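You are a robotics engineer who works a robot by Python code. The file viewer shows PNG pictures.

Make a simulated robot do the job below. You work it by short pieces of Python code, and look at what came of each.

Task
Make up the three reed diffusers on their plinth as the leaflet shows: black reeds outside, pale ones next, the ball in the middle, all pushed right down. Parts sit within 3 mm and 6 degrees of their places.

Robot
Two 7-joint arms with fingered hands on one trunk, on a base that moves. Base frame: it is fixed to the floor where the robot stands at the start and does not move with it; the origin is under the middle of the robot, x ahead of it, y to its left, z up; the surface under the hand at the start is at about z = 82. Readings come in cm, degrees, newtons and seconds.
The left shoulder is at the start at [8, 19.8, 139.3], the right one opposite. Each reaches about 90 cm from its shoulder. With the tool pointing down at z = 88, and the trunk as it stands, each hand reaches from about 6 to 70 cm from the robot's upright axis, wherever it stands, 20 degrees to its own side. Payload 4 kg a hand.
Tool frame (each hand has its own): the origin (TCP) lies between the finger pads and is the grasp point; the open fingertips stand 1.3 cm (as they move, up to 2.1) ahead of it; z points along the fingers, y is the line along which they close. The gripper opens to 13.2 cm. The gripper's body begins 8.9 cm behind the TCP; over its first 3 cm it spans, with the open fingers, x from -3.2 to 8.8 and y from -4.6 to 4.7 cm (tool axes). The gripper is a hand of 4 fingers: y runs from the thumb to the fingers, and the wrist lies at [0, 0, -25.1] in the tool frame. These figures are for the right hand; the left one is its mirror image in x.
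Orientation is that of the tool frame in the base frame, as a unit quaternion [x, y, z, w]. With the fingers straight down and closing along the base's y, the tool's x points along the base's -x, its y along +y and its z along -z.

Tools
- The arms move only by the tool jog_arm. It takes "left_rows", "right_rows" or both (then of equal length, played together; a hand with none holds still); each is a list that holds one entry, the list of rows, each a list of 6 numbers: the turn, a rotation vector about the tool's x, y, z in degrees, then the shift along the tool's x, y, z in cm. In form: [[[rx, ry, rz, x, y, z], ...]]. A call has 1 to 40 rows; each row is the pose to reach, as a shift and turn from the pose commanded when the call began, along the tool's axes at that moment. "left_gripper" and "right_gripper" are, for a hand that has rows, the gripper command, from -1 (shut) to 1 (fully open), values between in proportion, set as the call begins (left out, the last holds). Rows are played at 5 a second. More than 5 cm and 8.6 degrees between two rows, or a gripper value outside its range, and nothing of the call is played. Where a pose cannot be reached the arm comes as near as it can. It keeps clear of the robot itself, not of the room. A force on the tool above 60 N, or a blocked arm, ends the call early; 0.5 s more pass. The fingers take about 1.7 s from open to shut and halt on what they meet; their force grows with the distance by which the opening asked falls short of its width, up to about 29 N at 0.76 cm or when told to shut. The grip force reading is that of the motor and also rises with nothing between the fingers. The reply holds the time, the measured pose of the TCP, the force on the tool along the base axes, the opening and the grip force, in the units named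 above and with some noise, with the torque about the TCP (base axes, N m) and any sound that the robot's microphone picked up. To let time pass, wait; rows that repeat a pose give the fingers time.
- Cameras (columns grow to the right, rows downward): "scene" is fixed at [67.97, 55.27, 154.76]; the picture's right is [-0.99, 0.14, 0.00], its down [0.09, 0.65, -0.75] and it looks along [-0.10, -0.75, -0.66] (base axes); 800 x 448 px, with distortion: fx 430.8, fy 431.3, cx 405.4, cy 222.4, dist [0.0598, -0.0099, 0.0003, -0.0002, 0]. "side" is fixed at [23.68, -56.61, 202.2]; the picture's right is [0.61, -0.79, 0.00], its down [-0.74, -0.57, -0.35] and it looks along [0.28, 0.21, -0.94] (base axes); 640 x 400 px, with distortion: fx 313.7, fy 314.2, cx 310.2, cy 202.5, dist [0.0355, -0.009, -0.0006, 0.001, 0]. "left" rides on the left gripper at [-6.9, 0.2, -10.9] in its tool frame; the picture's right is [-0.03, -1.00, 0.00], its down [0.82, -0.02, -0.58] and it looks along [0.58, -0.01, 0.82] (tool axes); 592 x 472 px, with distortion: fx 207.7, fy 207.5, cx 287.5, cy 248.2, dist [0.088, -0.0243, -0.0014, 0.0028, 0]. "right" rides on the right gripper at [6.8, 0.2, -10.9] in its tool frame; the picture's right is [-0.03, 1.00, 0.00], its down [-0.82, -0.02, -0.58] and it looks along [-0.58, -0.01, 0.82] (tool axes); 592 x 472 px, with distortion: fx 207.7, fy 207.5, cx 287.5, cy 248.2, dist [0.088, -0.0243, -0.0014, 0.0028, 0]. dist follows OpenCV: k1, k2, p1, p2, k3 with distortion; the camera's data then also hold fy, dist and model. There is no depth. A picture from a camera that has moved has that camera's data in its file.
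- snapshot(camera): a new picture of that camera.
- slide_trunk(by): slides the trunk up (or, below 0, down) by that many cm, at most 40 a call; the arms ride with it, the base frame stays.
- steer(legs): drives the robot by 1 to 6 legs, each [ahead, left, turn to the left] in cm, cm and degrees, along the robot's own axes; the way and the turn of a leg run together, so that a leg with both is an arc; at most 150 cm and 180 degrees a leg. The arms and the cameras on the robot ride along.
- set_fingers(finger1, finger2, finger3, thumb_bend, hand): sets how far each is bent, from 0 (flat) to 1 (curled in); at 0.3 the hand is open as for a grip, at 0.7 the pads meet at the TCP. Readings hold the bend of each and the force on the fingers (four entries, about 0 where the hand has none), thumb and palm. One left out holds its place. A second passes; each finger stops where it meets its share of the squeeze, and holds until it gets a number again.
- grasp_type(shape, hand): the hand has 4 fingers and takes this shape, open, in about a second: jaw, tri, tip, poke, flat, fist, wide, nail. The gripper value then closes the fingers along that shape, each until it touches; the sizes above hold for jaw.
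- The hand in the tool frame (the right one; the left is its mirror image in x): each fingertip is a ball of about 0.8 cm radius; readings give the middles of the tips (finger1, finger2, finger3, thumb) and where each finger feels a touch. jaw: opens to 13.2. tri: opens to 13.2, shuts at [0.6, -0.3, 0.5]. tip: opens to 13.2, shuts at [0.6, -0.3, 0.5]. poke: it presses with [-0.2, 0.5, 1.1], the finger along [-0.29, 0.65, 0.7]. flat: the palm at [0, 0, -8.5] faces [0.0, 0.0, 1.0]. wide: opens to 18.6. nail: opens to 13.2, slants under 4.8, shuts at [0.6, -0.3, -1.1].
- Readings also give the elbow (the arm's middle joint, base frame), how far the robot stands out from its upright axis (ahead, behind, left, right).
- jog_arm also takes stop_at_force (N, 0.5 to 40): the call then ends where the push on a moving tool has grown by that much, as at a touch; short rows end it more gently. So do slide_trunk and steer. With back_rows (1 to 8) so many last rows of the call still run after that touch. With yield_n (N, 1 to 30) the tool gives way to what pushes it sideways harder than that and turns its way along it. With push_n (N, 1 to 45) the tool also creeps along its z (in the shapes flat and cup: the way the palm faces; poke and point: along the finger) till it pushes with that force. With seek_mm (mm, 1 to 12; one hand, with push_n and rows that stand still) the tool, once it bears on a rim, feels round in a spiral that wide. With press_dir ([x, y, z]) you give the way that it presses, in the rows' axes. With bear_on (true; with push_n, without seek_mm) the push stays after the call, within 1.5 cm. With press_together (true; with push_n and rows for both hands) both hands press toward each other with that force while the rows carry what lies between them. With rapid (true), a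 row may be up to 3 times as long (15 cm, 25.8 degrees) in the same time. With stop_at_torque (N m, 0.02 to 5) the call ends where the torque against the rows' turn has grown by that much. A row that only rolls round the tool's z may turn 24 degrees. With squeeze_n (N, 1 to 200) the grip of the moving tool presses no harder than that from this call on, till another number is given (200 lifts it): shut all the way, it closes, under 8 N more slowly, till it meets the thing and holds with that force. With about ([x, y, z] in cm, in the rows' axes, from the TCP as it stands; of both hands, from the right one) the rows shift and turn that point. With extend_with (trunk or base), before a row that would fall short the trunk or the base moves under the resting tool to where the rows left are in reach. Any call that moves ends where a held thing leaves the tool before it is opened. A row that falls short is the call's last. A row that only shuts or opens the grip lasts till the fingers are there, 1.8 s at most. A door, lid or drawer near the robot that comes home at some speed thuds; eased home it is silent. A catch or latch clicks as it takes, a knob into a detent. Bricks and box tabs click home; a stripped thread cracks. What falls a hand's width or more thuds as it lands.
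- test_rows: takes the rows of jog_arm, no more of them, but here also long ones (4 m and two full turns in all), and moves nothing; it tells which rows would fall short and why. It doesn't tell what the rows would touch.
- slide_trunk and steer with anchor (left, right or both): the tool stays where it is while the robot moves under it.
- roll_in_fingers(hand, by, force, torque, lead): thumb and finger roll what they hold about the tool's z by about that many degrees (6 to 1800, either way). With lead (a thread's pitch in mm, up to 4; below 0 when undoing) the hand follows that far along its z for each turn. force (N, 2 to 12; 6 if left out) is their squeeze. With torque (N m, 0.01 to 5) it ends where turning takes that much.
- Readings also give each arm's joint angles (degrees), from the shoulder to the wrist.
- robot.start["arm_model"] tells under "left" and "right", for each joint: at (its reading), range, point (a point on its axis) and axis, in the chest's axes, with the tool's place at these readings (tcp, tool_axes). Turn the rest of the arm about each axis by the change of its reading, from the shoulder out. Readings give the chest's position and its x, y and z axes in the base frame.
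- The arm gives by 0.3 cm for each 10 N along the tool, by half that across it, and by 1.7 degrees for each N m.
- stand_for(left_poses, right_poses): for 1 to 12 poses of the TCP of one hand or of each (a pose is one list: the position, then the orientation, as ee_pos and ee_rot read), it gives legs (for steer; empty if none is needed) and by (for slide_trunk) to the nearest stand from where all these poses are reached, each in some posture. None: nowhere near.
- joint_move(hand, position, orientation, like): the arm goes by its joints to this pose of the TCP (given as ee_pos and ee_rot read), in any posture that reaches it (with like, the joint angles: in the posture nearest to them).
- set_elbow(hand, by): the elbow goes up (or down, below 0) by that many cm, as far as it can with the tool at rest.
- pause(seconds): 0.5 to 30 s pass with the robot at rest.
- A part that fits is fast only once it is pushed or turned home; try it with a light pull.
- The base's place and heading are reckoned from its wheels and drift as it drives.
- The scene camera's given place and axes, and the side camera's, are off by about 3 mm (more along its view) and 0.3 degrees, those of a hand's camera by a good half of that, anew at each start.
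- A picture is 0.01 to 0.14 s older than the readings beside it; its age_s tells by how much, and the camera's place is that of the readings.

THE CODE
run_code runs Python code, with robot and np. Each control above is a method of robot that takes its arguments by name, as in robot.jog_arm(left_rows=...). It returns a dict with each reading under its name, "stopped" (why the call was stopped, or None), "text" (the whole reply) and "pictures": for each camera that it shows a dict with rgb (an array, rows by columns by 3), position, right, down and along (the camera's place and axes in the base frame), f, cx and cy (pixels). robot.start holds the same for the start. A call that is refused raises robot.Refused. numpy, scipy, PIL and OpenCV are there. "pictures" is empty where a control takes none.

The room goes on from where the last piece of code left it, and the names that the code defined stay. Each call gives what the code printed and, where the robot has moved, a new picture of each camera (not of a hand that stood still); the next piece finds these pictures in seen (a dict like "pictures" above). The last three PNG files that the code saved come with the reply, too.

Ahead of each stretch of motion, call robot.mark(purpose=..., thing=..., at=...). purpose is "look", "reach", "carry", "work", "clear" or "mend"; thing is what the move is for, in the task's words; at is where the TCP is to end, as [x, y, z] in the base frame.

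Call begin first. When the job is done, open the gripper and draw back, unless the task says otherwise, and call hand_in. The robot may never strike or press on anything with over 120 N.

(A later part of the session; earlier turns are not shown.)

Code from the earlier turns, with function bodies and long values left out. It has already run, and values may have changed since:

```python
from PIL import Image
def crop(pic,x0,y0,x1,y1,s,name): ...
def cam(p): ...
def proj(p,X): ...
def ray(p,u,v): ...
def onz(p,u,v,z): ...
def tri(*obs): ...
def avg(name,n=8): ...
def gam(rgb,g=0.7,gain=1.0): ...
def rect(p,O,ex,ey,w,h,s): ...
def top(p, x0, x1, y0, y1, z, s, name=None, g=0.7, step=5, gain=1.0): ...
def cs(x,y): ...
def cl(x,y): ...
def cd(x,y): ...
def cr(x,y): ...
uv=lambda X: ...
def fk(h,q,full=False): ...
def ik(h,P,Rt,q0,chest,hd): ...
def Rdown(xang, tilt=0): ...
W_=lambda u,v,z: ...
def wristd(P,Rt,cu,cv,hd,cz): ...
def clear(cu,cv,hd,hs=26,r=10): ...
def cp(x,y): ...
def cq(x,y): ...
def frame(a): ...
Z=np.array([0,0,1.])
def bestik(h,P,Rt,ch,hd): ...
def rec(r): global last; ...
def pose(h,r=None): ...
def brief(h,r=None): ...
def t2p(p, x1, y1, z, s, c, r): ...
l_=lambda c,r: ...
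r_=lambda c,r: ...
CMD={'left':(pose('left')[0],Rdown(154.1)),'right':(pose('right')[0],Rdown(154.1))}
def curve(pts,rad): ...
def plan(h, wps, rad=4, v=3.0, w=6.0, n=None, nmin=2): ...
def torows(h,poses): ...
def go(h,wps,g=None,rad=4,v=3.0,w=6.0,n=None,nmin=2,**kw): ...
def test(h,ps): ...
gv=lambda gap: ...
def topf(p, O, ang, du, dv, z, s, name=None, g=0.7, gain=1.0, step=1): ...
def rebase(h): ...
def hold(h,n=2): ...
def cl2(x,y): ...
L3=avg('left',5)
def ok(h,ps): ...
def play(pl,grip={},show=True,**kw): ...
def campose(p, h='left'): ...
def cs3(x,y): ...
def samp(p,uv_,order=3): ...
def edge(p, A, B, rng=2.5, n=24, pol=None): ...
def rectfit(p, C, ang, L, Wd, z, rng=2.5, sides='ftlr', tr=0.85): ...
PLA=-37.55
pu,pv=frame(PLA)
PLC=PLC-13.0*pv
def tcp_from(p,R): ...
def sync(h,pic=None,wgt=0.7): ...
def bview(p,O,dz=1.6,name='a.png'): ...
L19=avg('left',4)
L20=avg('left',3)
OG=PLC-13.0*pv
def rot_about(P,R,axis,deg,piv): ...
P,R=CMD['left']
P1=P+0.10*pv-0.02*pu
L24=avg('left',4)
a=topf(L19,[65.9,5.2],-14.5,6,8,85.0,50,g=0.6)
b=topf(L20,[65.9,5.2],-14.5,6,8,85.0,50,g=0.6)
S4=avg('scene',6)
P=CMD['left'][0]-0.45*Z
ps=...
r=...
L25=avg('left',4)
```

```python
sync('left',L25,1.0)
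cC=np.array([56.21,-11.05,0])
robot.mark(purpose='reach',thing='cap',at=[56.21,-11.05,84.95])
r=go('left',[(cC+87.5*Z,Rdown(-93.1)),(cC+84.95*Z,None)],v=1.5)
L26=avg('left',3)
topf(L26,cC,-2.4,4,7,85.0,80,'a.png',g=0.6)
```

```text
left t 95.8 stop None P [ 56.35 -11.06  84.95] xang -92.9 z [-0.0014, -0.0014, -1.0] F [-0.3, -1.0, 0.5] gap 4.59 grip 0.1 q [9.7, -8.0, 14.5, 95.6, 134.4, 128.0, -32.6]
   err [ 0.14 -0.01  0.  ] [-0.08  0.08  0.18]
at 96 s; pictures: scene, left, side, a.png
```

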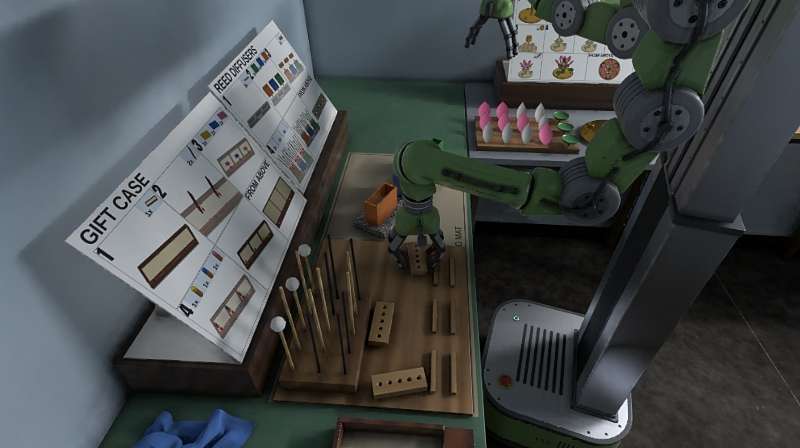

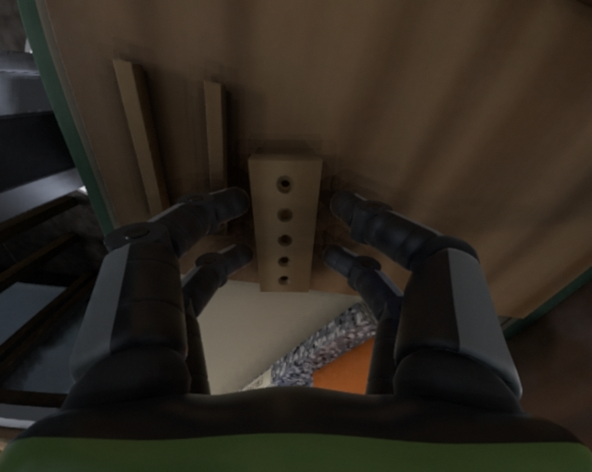

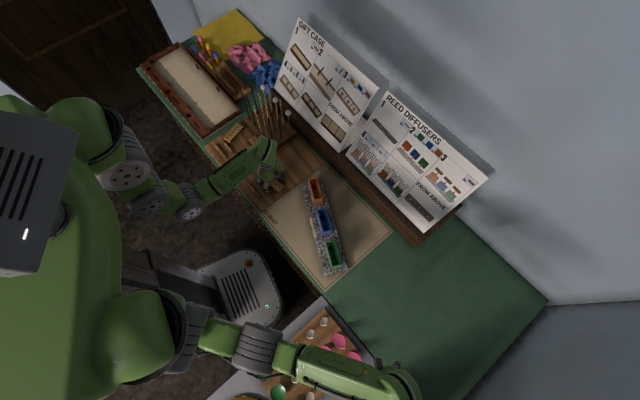

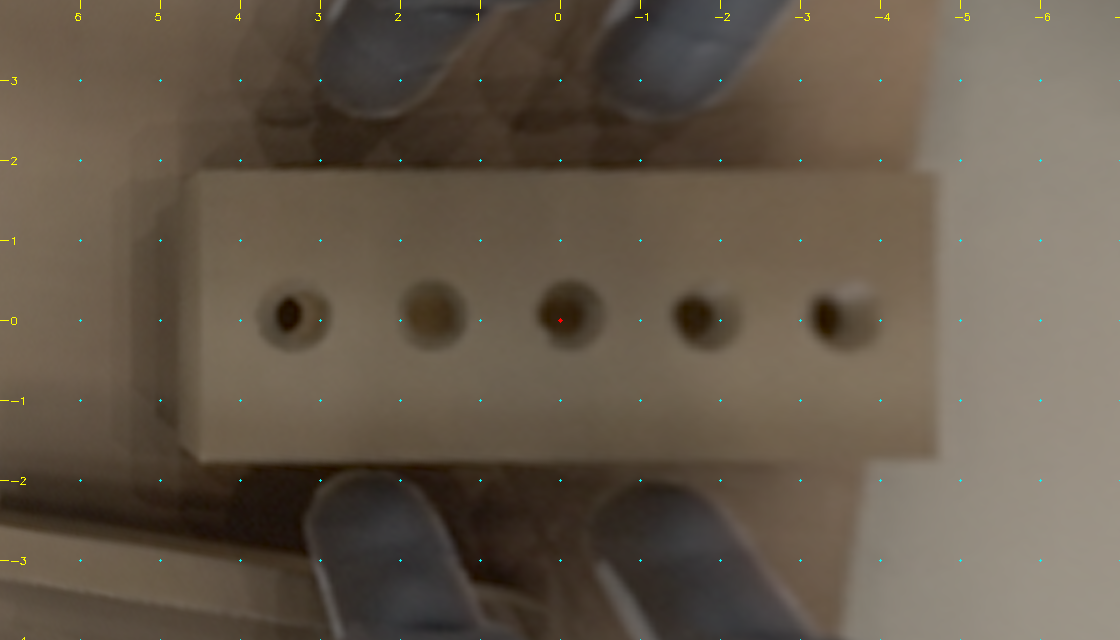

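```python
r=play({'left':hold('left',1)},{'left':-1},squeeze_n=18)
L27=avg('left',3);sync('left',L27,0.7)
OO=PLC+13.0*pv
tgt=OO-0.05*pu+0.05*pv
robot.mark(purpose='carry',thing='cap',at=[float(tgt[0]),float(tgt[1]),91.7])
P=CMD['left'][0]
ps=plan('left',[(P+[0,0,10],None),(tgt+95.5*Z,Rdown(PLA-90-0.9)),(tgt+93.0*Z,None)],rad=3.5,v=2.5)
if ok('left',ps): r=play({'left':ps})
L28=avg('left',6)
def cview(p,O,dz=0.05,name='a.png'):
    z=p['position'][2]-10.88+dz
    a=topf(p,O+4.5*pv,PLA,3,2,90.5,130,g=0.6,step=0.5)
    b=topf(p,O,PLA,3,5.5,z,90,g=0.6,step=0.5)
    im=np.zeros((780,520+990,3),np.uint8);im[:a.shape[0],:520]=a;im[:b.shape[0],520:520+b.shape[1]]=b
    Image.fromarray(im).save(name)
    c=p['position']-O;print('camera u,v,z',c@pu,c@pv,c[2],'cap top z',z)
cview(L28,OO)
topf(L28,PLC,PLA,6,21,90.5,34,'b.png')
```

```text
left t 96.9 stop None P [ 56.34 -11.05  84.95] xang -92.9 z [-0.0014, -0.0014, -1.0] F [-0.5, -0.6, 0.7] gap 3.34 grip 18.0 q [9.7, -8.0, 14.5, 95.6, 134.4, 127.9, -32.6]
   err [0.13 0.   0.  ] [-0.08  0.08  0.18]
    ['left_mean force: [0.09, -0.17, 0.35]', 'left_touch: [[-1.8, 1.85, 0.4], [1.98, 1.8, 0.38], [1.71, -1.8, 0.41], [-1.96, -1.81, 0.49]]']
left t 100.8 stop None P [ 63.04 -27.84  93.01] xang -128.8 z [-0.0018, -0.0009, -1.0] F [0.4, -0.3, -1.0] gap 3.2 grip 18.3 q [-8.1, 12.4, 24.6, 70.3, 128.6, 136.7, -56.2]
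   err [ 0.06 -0.04  0.01] [-0.05  0.1  -0.37]
    ['left_touch: [[-1.8, 1.72, 0.51], [1.8, 1.79, 0.39], [1.87, -1.79, 0.41], [-1.89, -1.95, 0.41]]']
camera u,v,z -0.10028722568734744 6.749981882360958 103.89999999999999 cap top z 93.07
at 101 s; pictures: scene, left, side, a.png, b.png
```

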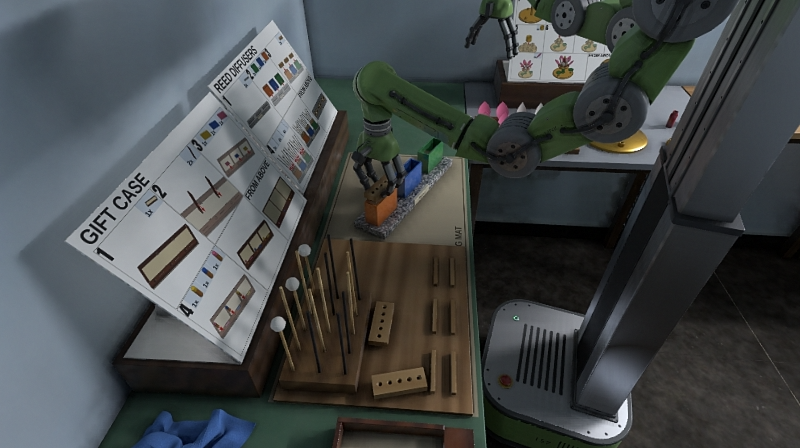

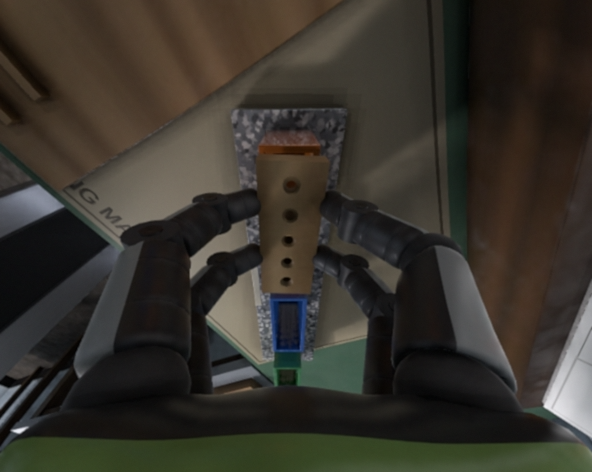

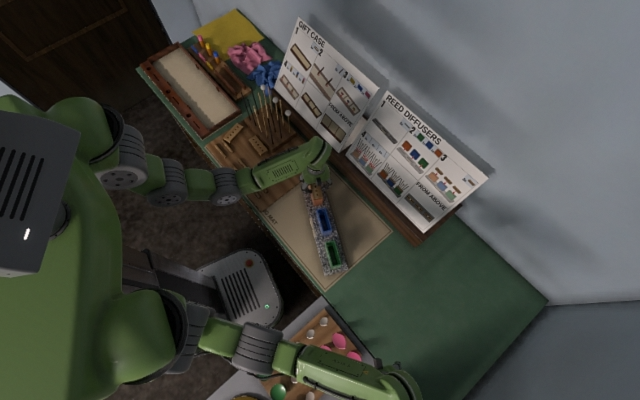

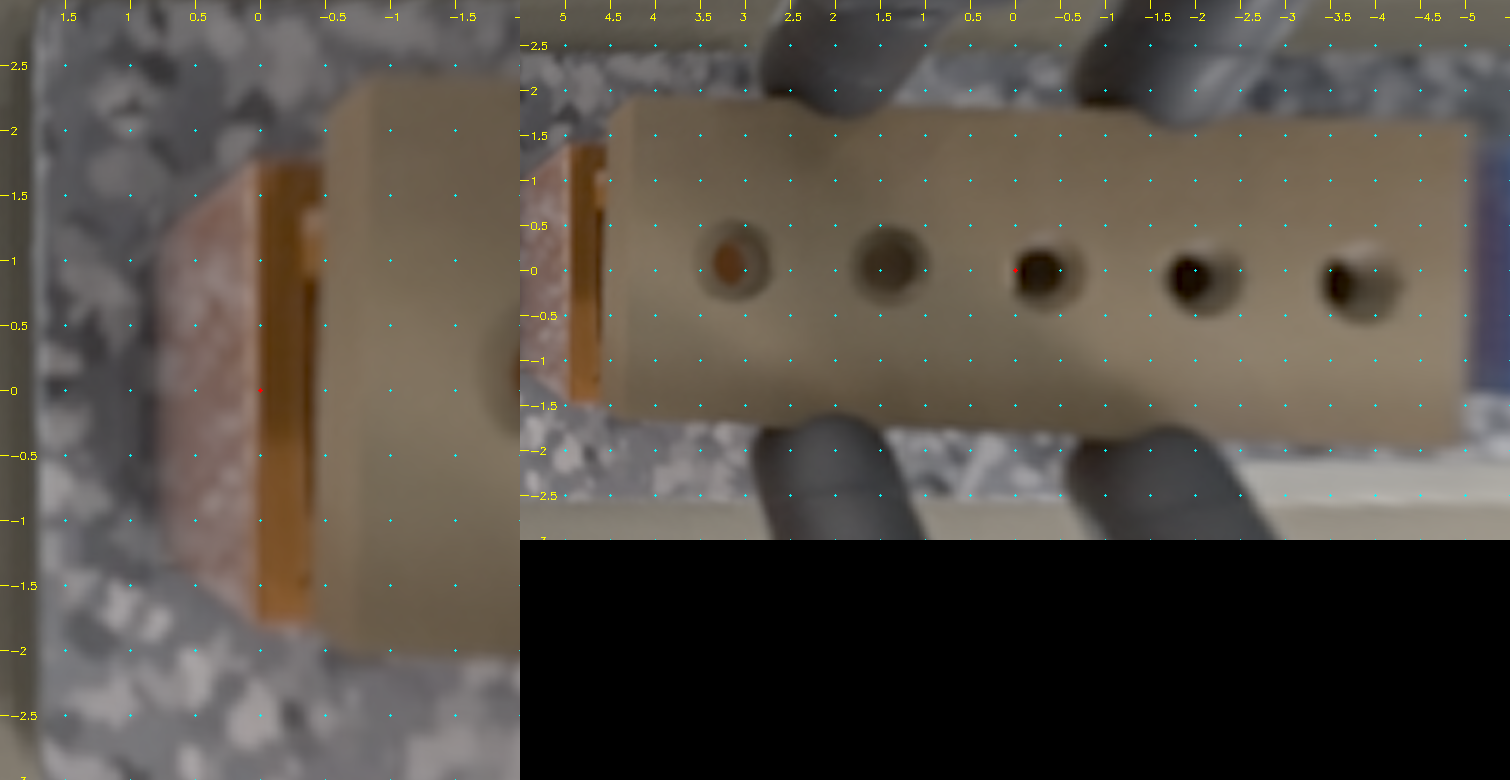

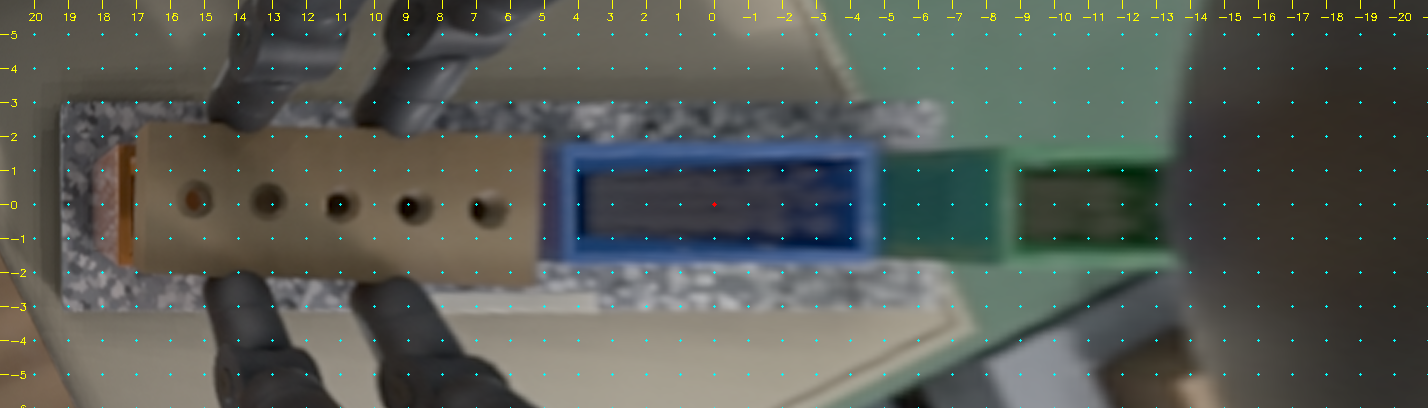

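```python
P,R=CMD['left']
P,R=rot_about(P,R,Z,1.9,P)
r=go('left',[(P+0.27*pv-0.35*Z,R)],v=0.4)
L29=avg('left',6);cview(L29,OO)
topf(L29,PLC,PLA,6,21,90.5,34,'b.png')
```

```text
left t 101.6 stop None P [ 62.97 -27.8   92.79] xang -126.7 z [-0.0027, 0.0009, -1.0] F [-0.4, 0.6, -0.3] gap 3.2 grip 18.3 q [-7.9, 12.6, 24.1, 70.3, 128.6, 136.4, -54.3]
   err [-0.17 -0.21  0.14] [ 0.05  0.15 -0.11]
    ['left_touch: [[-1.85, 1.7, 0.53], [1.78, 1.78, 0.43], [1.79, -1.78, 0.42], [-2.02, -1.89, 0.48]]']
camera u,v,z -0.31300247333905157 6.977473032554708 103.62 cap top z 92.79
at 102 s; pictures: scene, side, a.png, b.png
```

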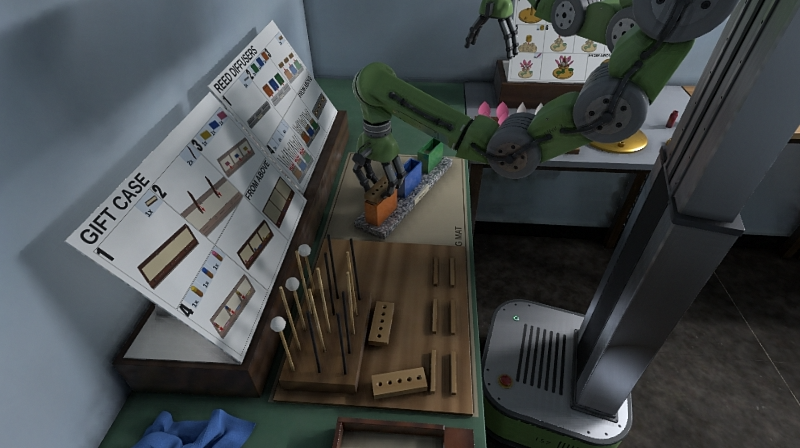

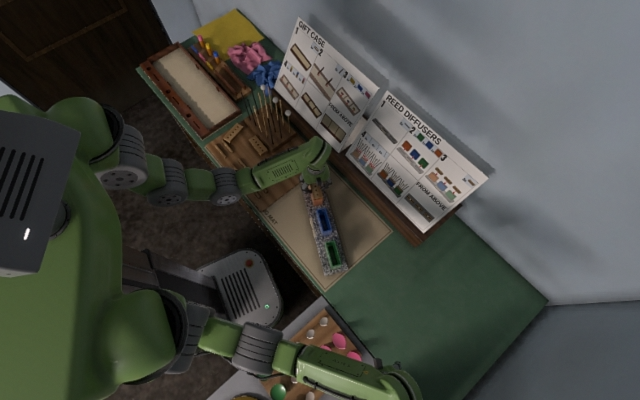

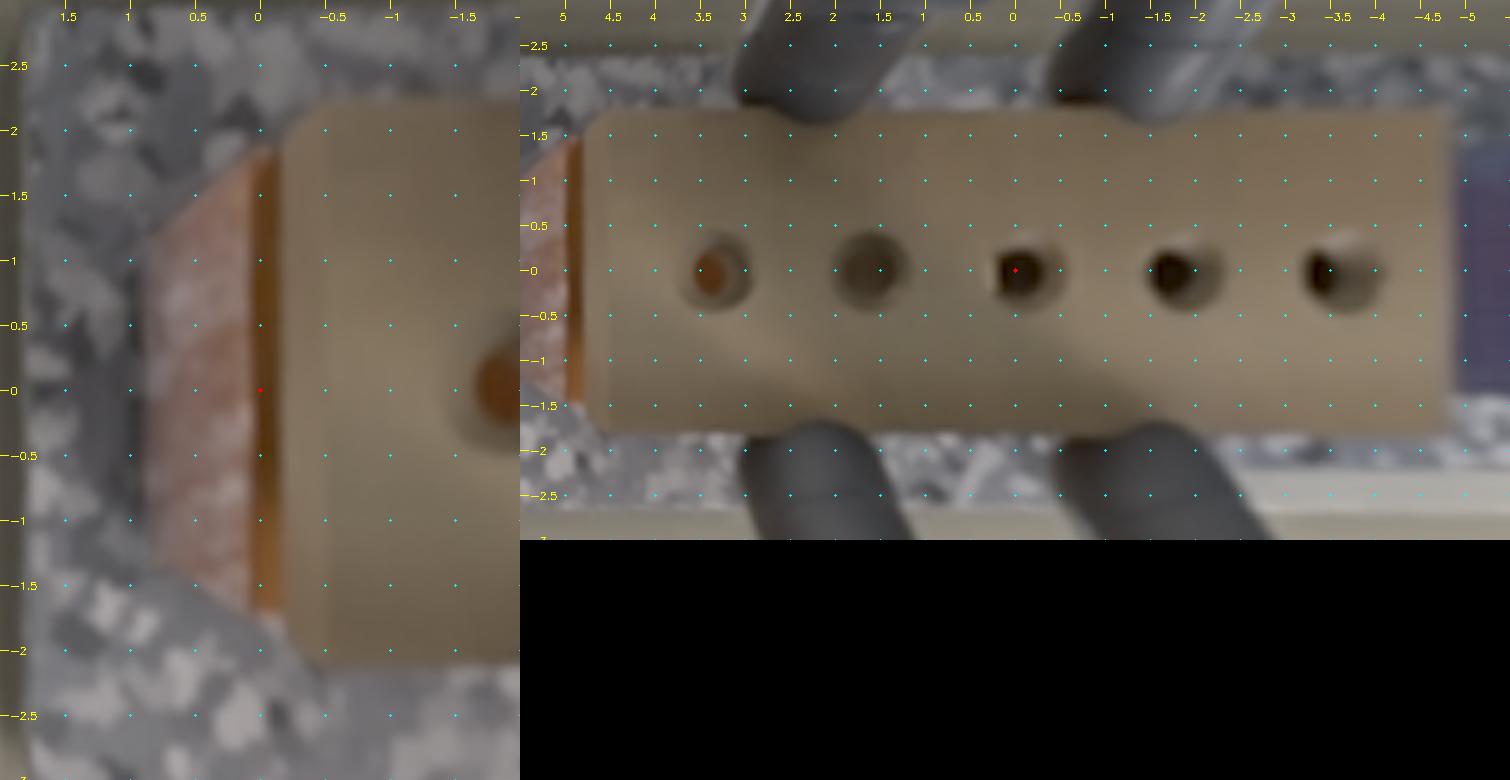

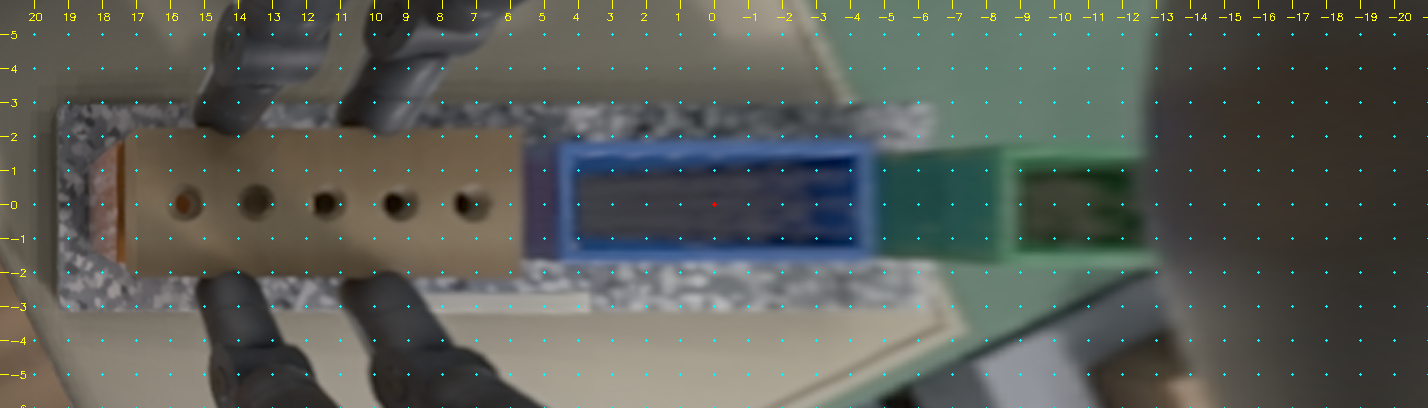

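```python
P,R=CMD['left'];d=0.06*pv+0.06*pu
r=go('left',[(P+d-0.15*Z,None),(P+d-1.4*Z,None)],v=0.3,rad=0.05,stop_at_force=6)
print(r['left_ft_torque'])
```

```text
left t 103.5 stop stopped in row 6 (left hand): the force on the tool changed by as much as was asked; the commanded pose now lies on the row's line, as far along as the tool got P [ 63.22 -27.83  91.8 ] xang -126.7 z [-0.0018, 0.0036, -1.0] F [-1.3, -0.5, 2.9] gap 3.23 grip 18.0 q [-7.8, 13.4, 22.3, 69.7, 130.6, 133.6, -52.4]
   err [-0.01 -0.25  0.55] [ 0.2   0.1  -0.11]
    ['left_touch: [[-1.84, 1.83, 0.49], [1.75, 1.82, 0.42], [1.83, -1.84, 0.39], [-1.93, -1.79, 0.5]]', "stopped in row 6 (left hand): the force on the tool changed by as much as was asked; the commanded pose now lies on the row's line, as far along as the tool got"]
[0.01, -0.09, 0.03]
at 103 s; pictures: scene, left, side
```

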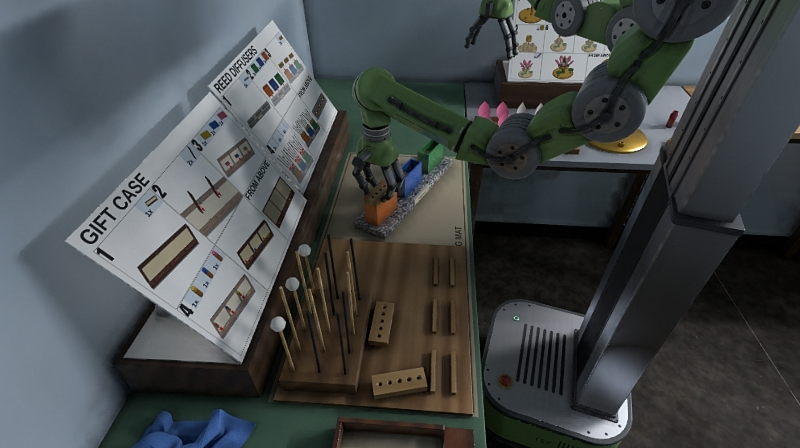

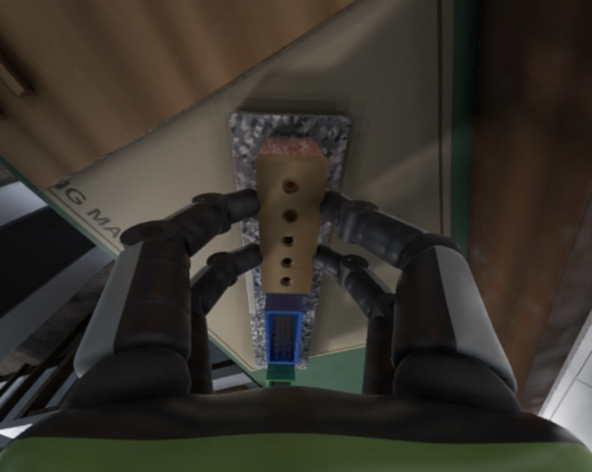

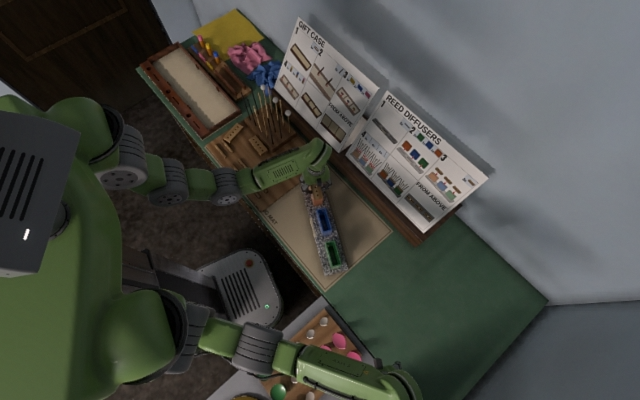

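```python
robot.mark(purpose='work',thing='cap',at=[63.1,-27.8,91.7])
r=play({'left':hold('left',5)},push_n=15)
L30=avg('left',5);cview(L30,OO)
S5=avg('scene',5);crop(gam(S5['rgb'],0.6),345,160,425,245,10,'b.png')
```

```text
left t 104.7 stop None P [ 63.34 -27.82  91.67] xang -126.8 z [0.0045, 0.0, -1.0] F [-3.4, 0.8, 15.7] gap 3.25 grip 17.8 q [-7.8, 13.8, 21.7, 69.5, 131.3, 132.4, -51.7]
   err [ 0.12  0.01 -0.13] [ 0.   -0.26 -0.22]
    ['left_mean force: [-1.46, 0.1, 11.72]', 'left_touch: [[-1.74, 1.75, 0.56], [1.83, 1.77, 0.41], [1.8, -1.8, 0.42], [-1.94, -1.84, 0.59]]']
camera u,v,z -0.25319087448281274 7.162195994425356 102.46 cap top z 91.63
at 105 s; pictures: scene, side, a.png, b.png
```

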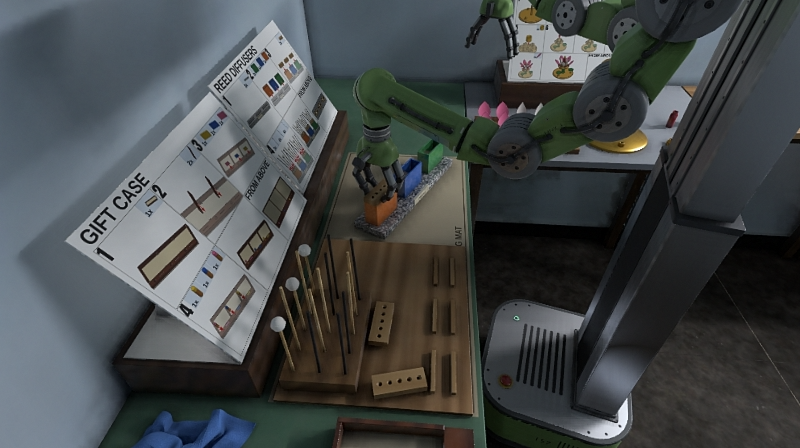

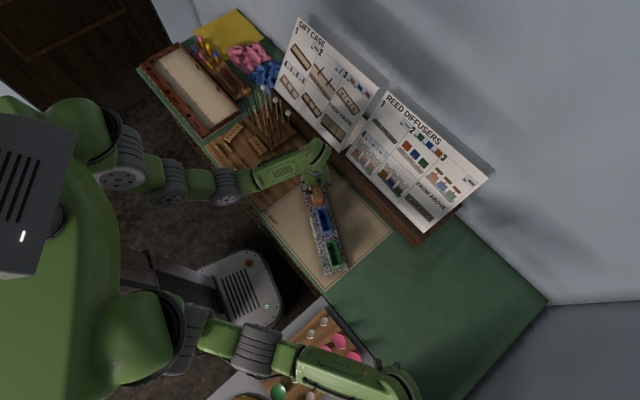

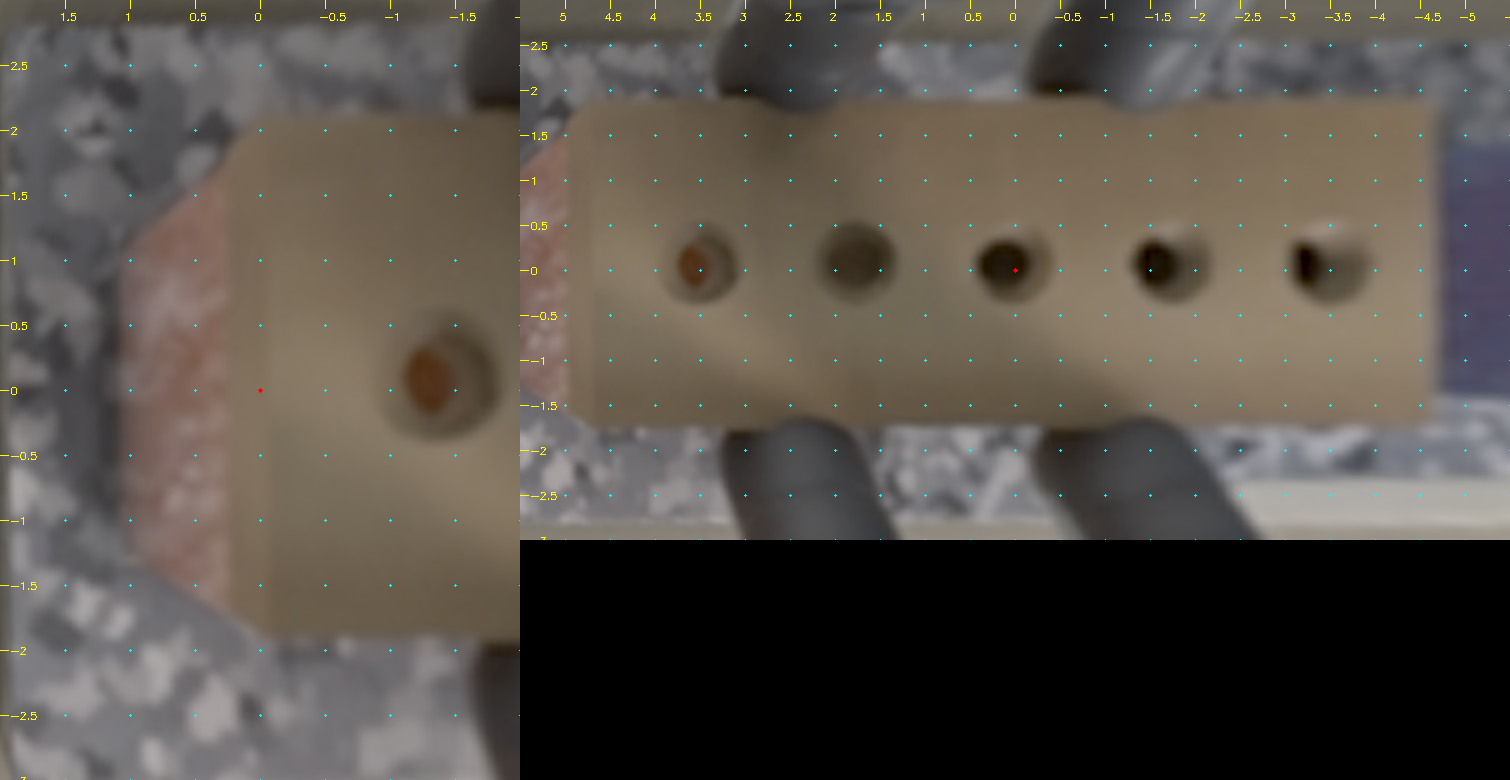

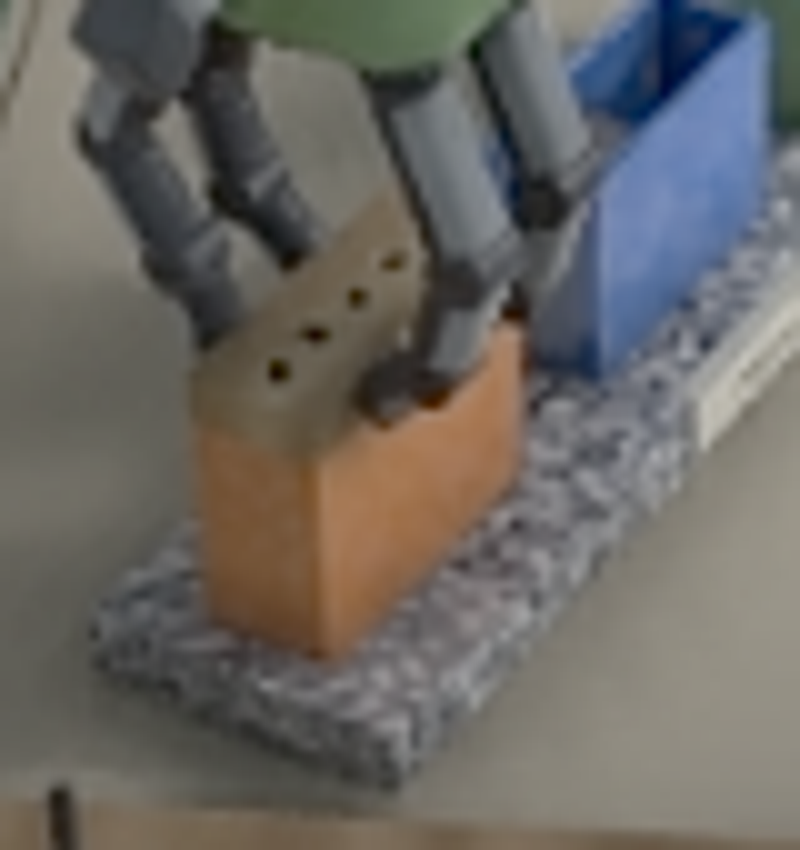

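```python
robot.mark(purpose='reach',thing='cap',at=[63.9,17.7,90.0])
P=CMD['left'][0]-0.55*Z;CMD['left']=(P,Rdown(-126.7))
ps=hold('left',1)+plan('left',[(P+4*Z,None),([58.5,-8,95],Rdown(-70)),([60.5,13,93],Rdown(-8)),([63.9,17.7,90.0],Rdown(1.2))],rad=6,v=3.2)
print(len(ps))
if ok('left',ps): r=play({'left':ps},{'left':gv(4.7)})
L31=avg('left',4)
topf(L31,[63.9,17.7],92,5,7,85.0,80,'a.png',g=0.6)
```

```text
30
left t 113.4 stop None P [63.58 17.95 89.84] xang 1.1 z [-0.004, -0.004, -1.0] F [0.3, -0.1, 0.5] gap 4.76 grip 0.0 q [52.3, 11.9, 12.8, 80.7, 130.4, 134.1, 15.0]
   err [-0.32  0.25 -0.16] [-0.23  0.23 -0.05]
at 113 s; pictures: scene, left, side, a.png
```

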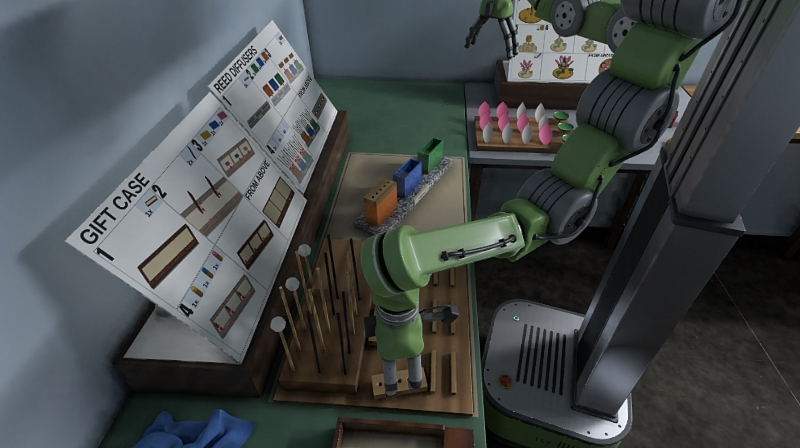

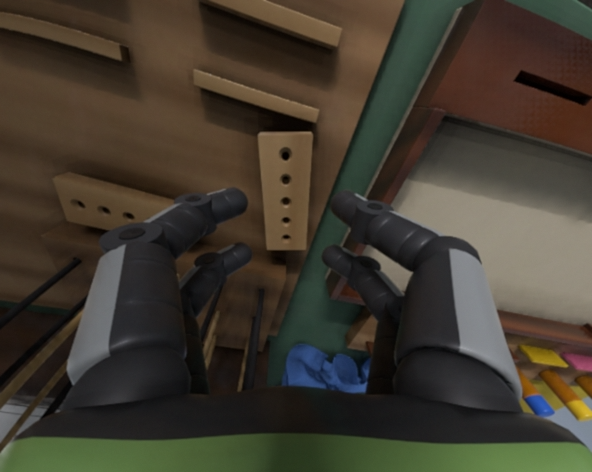

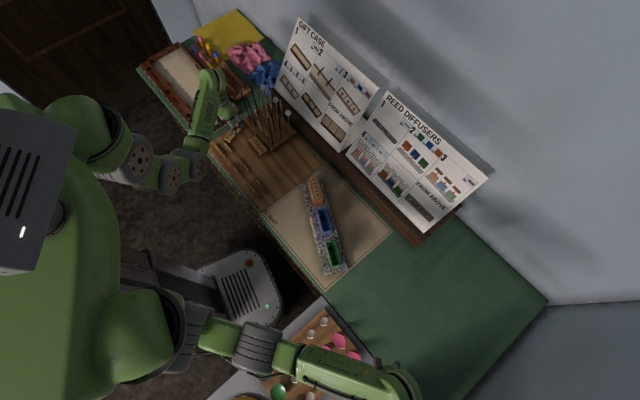

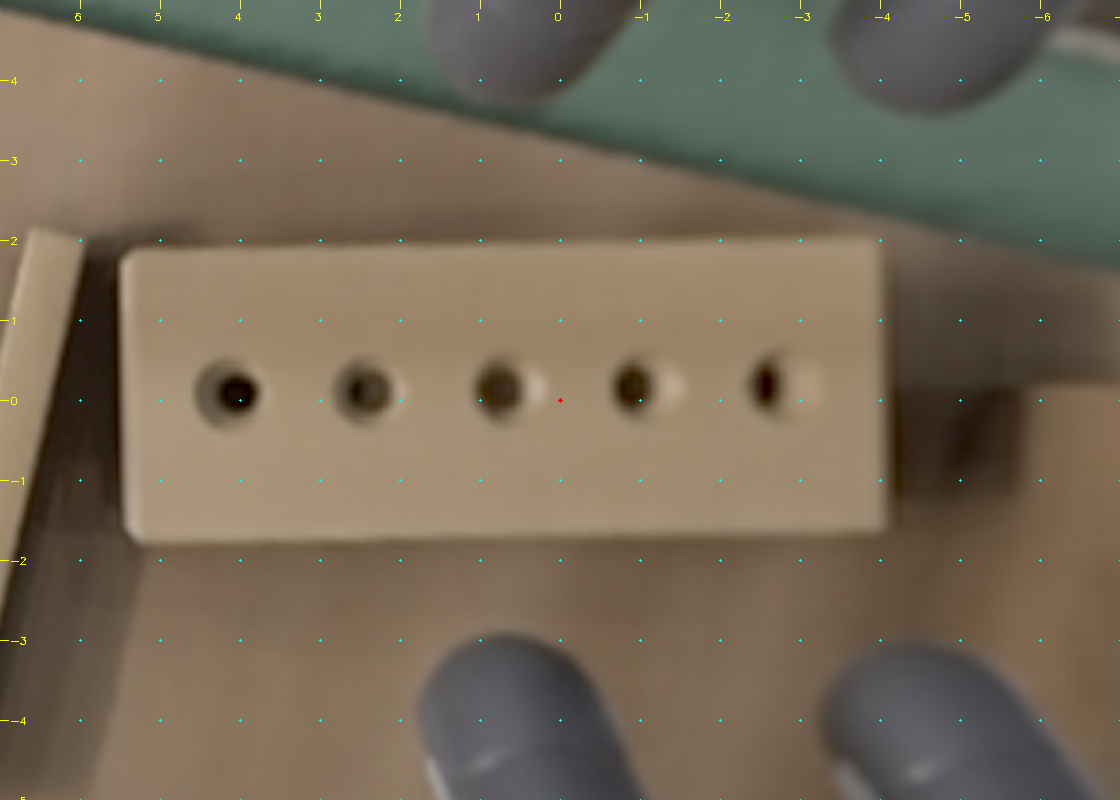

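```python
sync('left',L31,1.0)
cA=np.array([63.28,17.80,0])
robot.mark(purpose='reach',thing='cap',at=[63.28,17.8,84.95])
r=go('left',[(cA+87.5*Z,Rdown(2.6)),(cA+84.95*Z,None)],v=1.5)
L32=avg('left',3)
topf(L32,cA,93,4,7,85.0,80,'a.png',g=0.6)
```

```text
left t 114.8 stop None P [63.44 17.56 85.04] xang 2.7 z [-0.0038, -0.0081, -1.0] F [-0.2, 0.2, 0.1] gap 4.76 grip 0.0 q [52.0, 13.4, 6.9, 77.2, 139.0, 120.7, 25.4]
   err [ 0.16 -0.24  0.09] [-0.46  0.22  0.15]
at 115 s; pictures: scene, left, side, a.png
```

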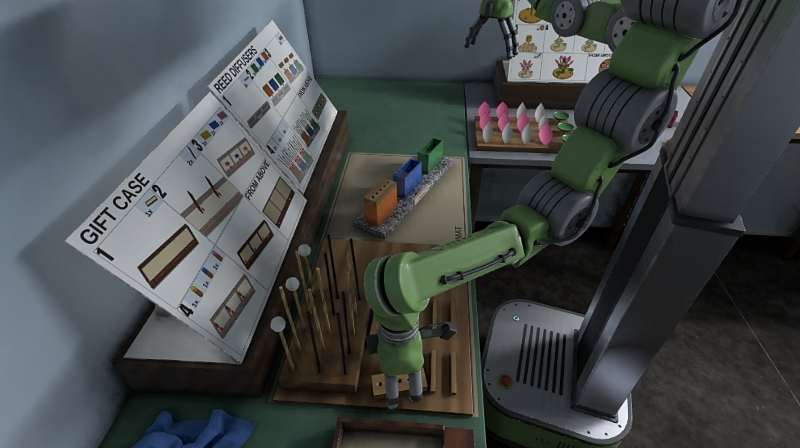

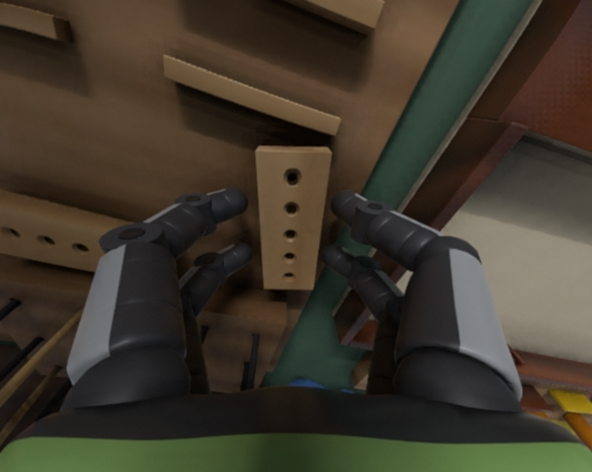

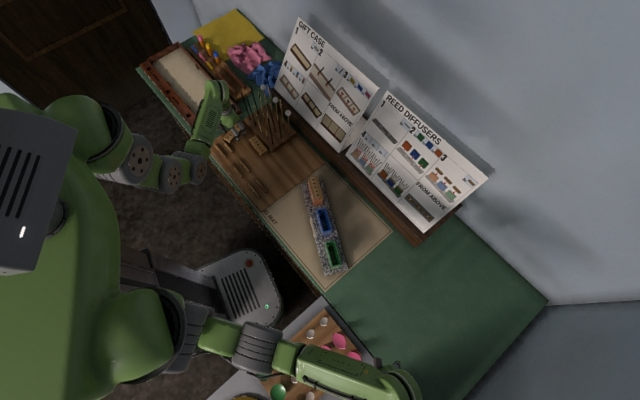

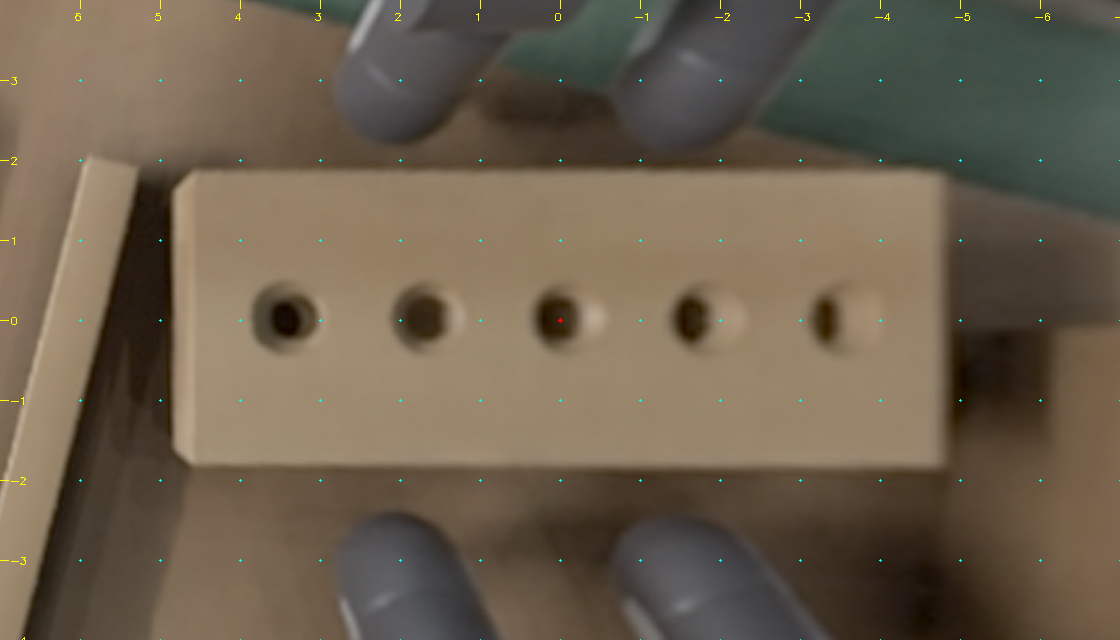

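```python
r=play({'left':hold('left',1)},{'left':-1},squeeze_n=18)
L33=avg('left',3);sync('left',L33,0.7)
tgt=PLC+0.0*pu+0.15*pv
robot.mark(purpose='carry',thing='cap',at=[float(tgt[0]),float(tgt[1]),91.7])
P=CMD['left'][0]
ps=plan('left',[(P+[-0.5,0,5],None),([59,8,94],Rdown(-20)),([55,-22,96.5],Rdown(-100)),(tgt+96*Z,Rdown(PLA-90-0.5)),(tgt+93.05*Z,None)],rad=4,v=3.0)
print(len(ps))
if ok('left',ps): r=play({'left':ps})
L34=avg('left',6)
cview(L34,PLC,0.0)
topf(L34,PLC,PLA,6,21,90.5,34,'b.png')
```

```text
left t 115.9 stop None P [63.42 17.55 85.06] xang 2.7 z [-0.0018, -0.008, -1.0] F [0.0, -0.4, -0.8] gap 3.37 grip 18.0 q [52.0, 13.4, 6.9, 77.3, 139.0, 120.8, 25.3]
   err [ 0.14 -0.25  0.11] [-0.46  0.1   0.15]
    ['left_mean force: [0.03, 0.06, -0.09]', 'left_touch: [[-1.82, 1.83, 0.47], [1.82, 1.78, 0.56], [1.89, -1.8, 0.51], [-1.74, -1.72, 0.51]]']
31
left t 123.3 stop None P [ 55.26 -38.29  93.08] xang -127.8 z [0.0009, -0.0018, -1.0] F [0.1, 0.0, -0.1] gap 3.3 grip 18.4 q [-23.7, 14.6, 24.1, 66.9, 130.8, 133.5, -37.6]
   err [ 0.11 -0.23  0.03] [-0.1  -0.05  0.26]
    ['left_touch: [[-1.87, 1.76, 0.37], [1.78, 1.81, 0.37], [1.83, -1.85, 0.45], [-1.77, -1.72, 0.43]]']
camera u,v,z -0.06846471305385904 6.959458541711854 103.83 cap top z 92.95
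at 123 s; pictures: scene, left, side, a.png, b.png
```

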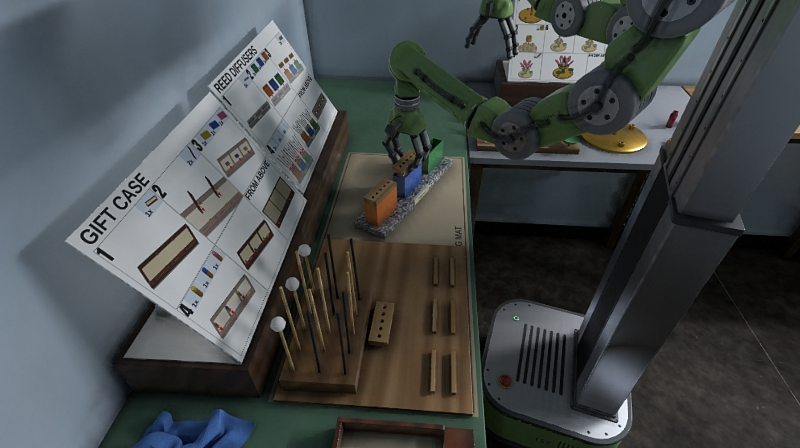

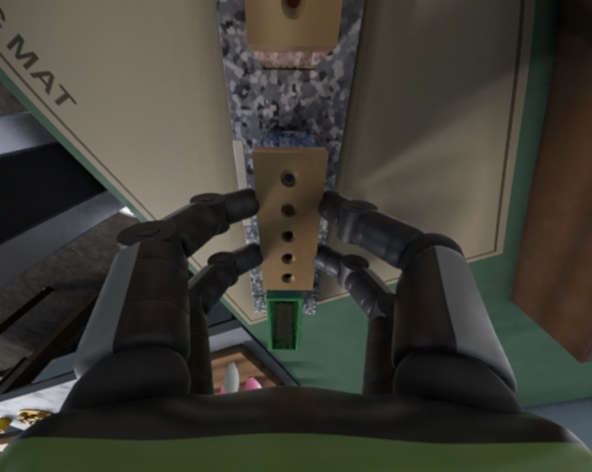

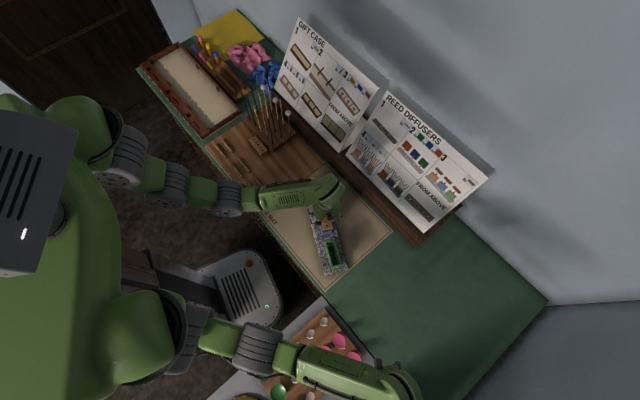

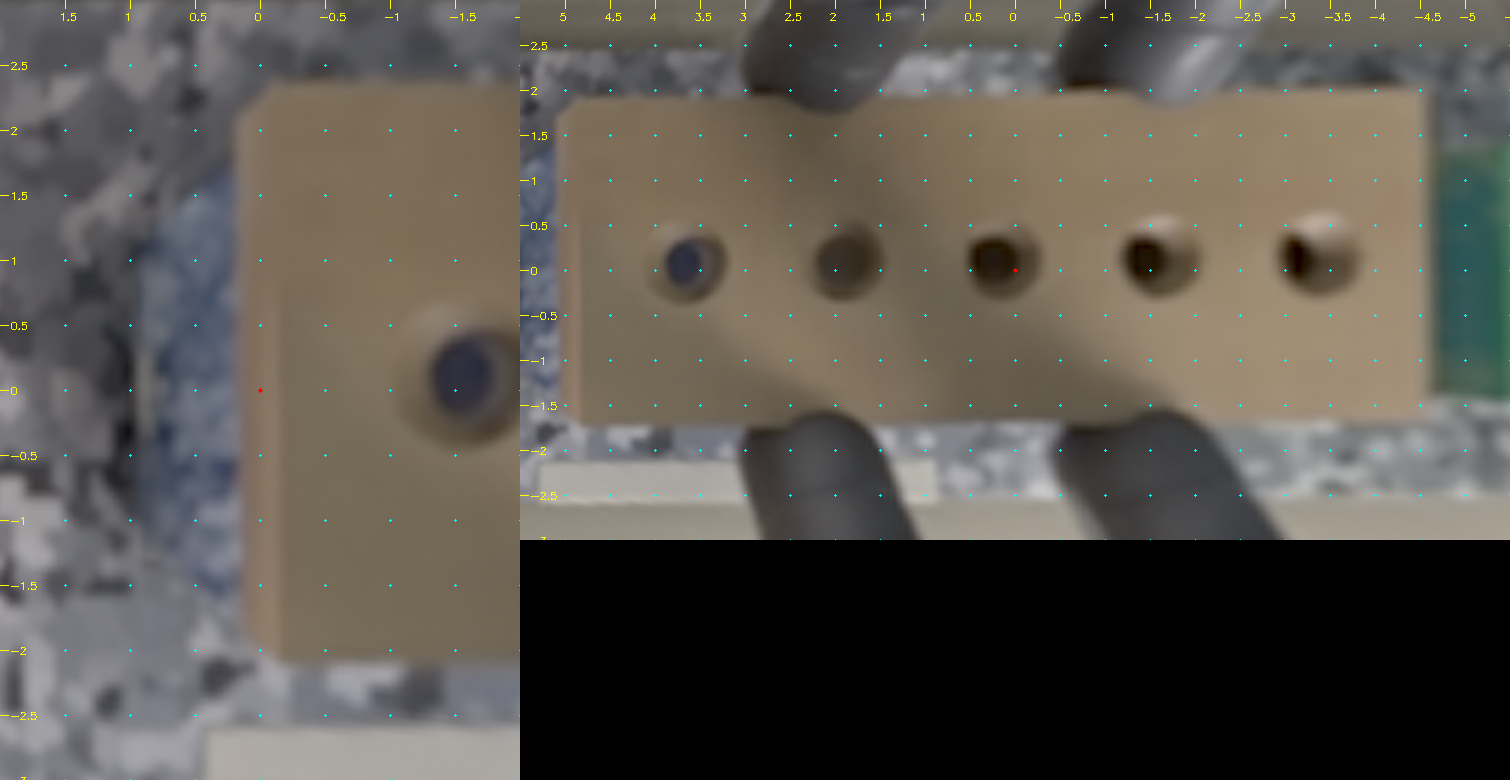

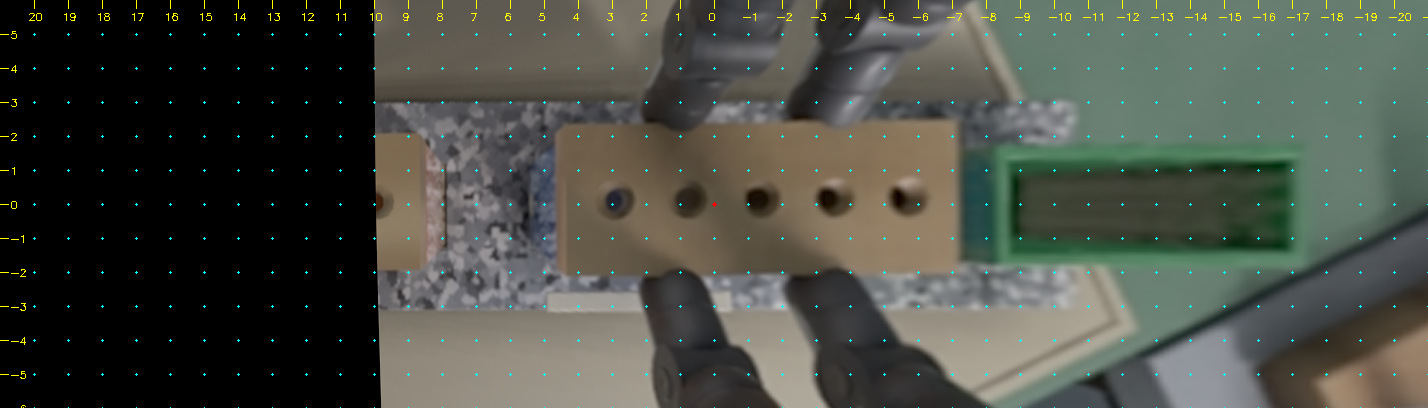

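```python
P,R=CMD['left']
P,R=rot_about(P,R,Z,-0.65,P)
r=go('left',[(P-0.24*pv-0.12*pu-0.3*Z,R)],v=0.4)
L35=avg('left',6);cview(L35,PLC,0.05)
topf(L35,PLC,PLA,6,21,90.5,34,'b.png')
```

```text
left t 124.1 stop None P [ 54.96 -38.28  92.78] xang -128.6 z [0.0, 0.0, -1.0] F [0.0, -0.2, -1.1] gap 3.31 grip 17.8 q [-23.9, 14.3, 24.0, 67.0, 130.9, 133.2, -38.0]
   err [ 0.05 -0.1   0.03] [0.   0.   0.14]
    ['left_touch: [[-1.86, 1.8, 0.4], [1.84, 1.78, 0.44], [1.84, -1.83, 0.42], [-1.79, -1.75, 0.41]]']
camera u,v,z -0.12034809397301686 6.780830115126394 103.54 cap top z 92.71000000000001
at 124 s; pictures: scene, side, a.png, b.png
```

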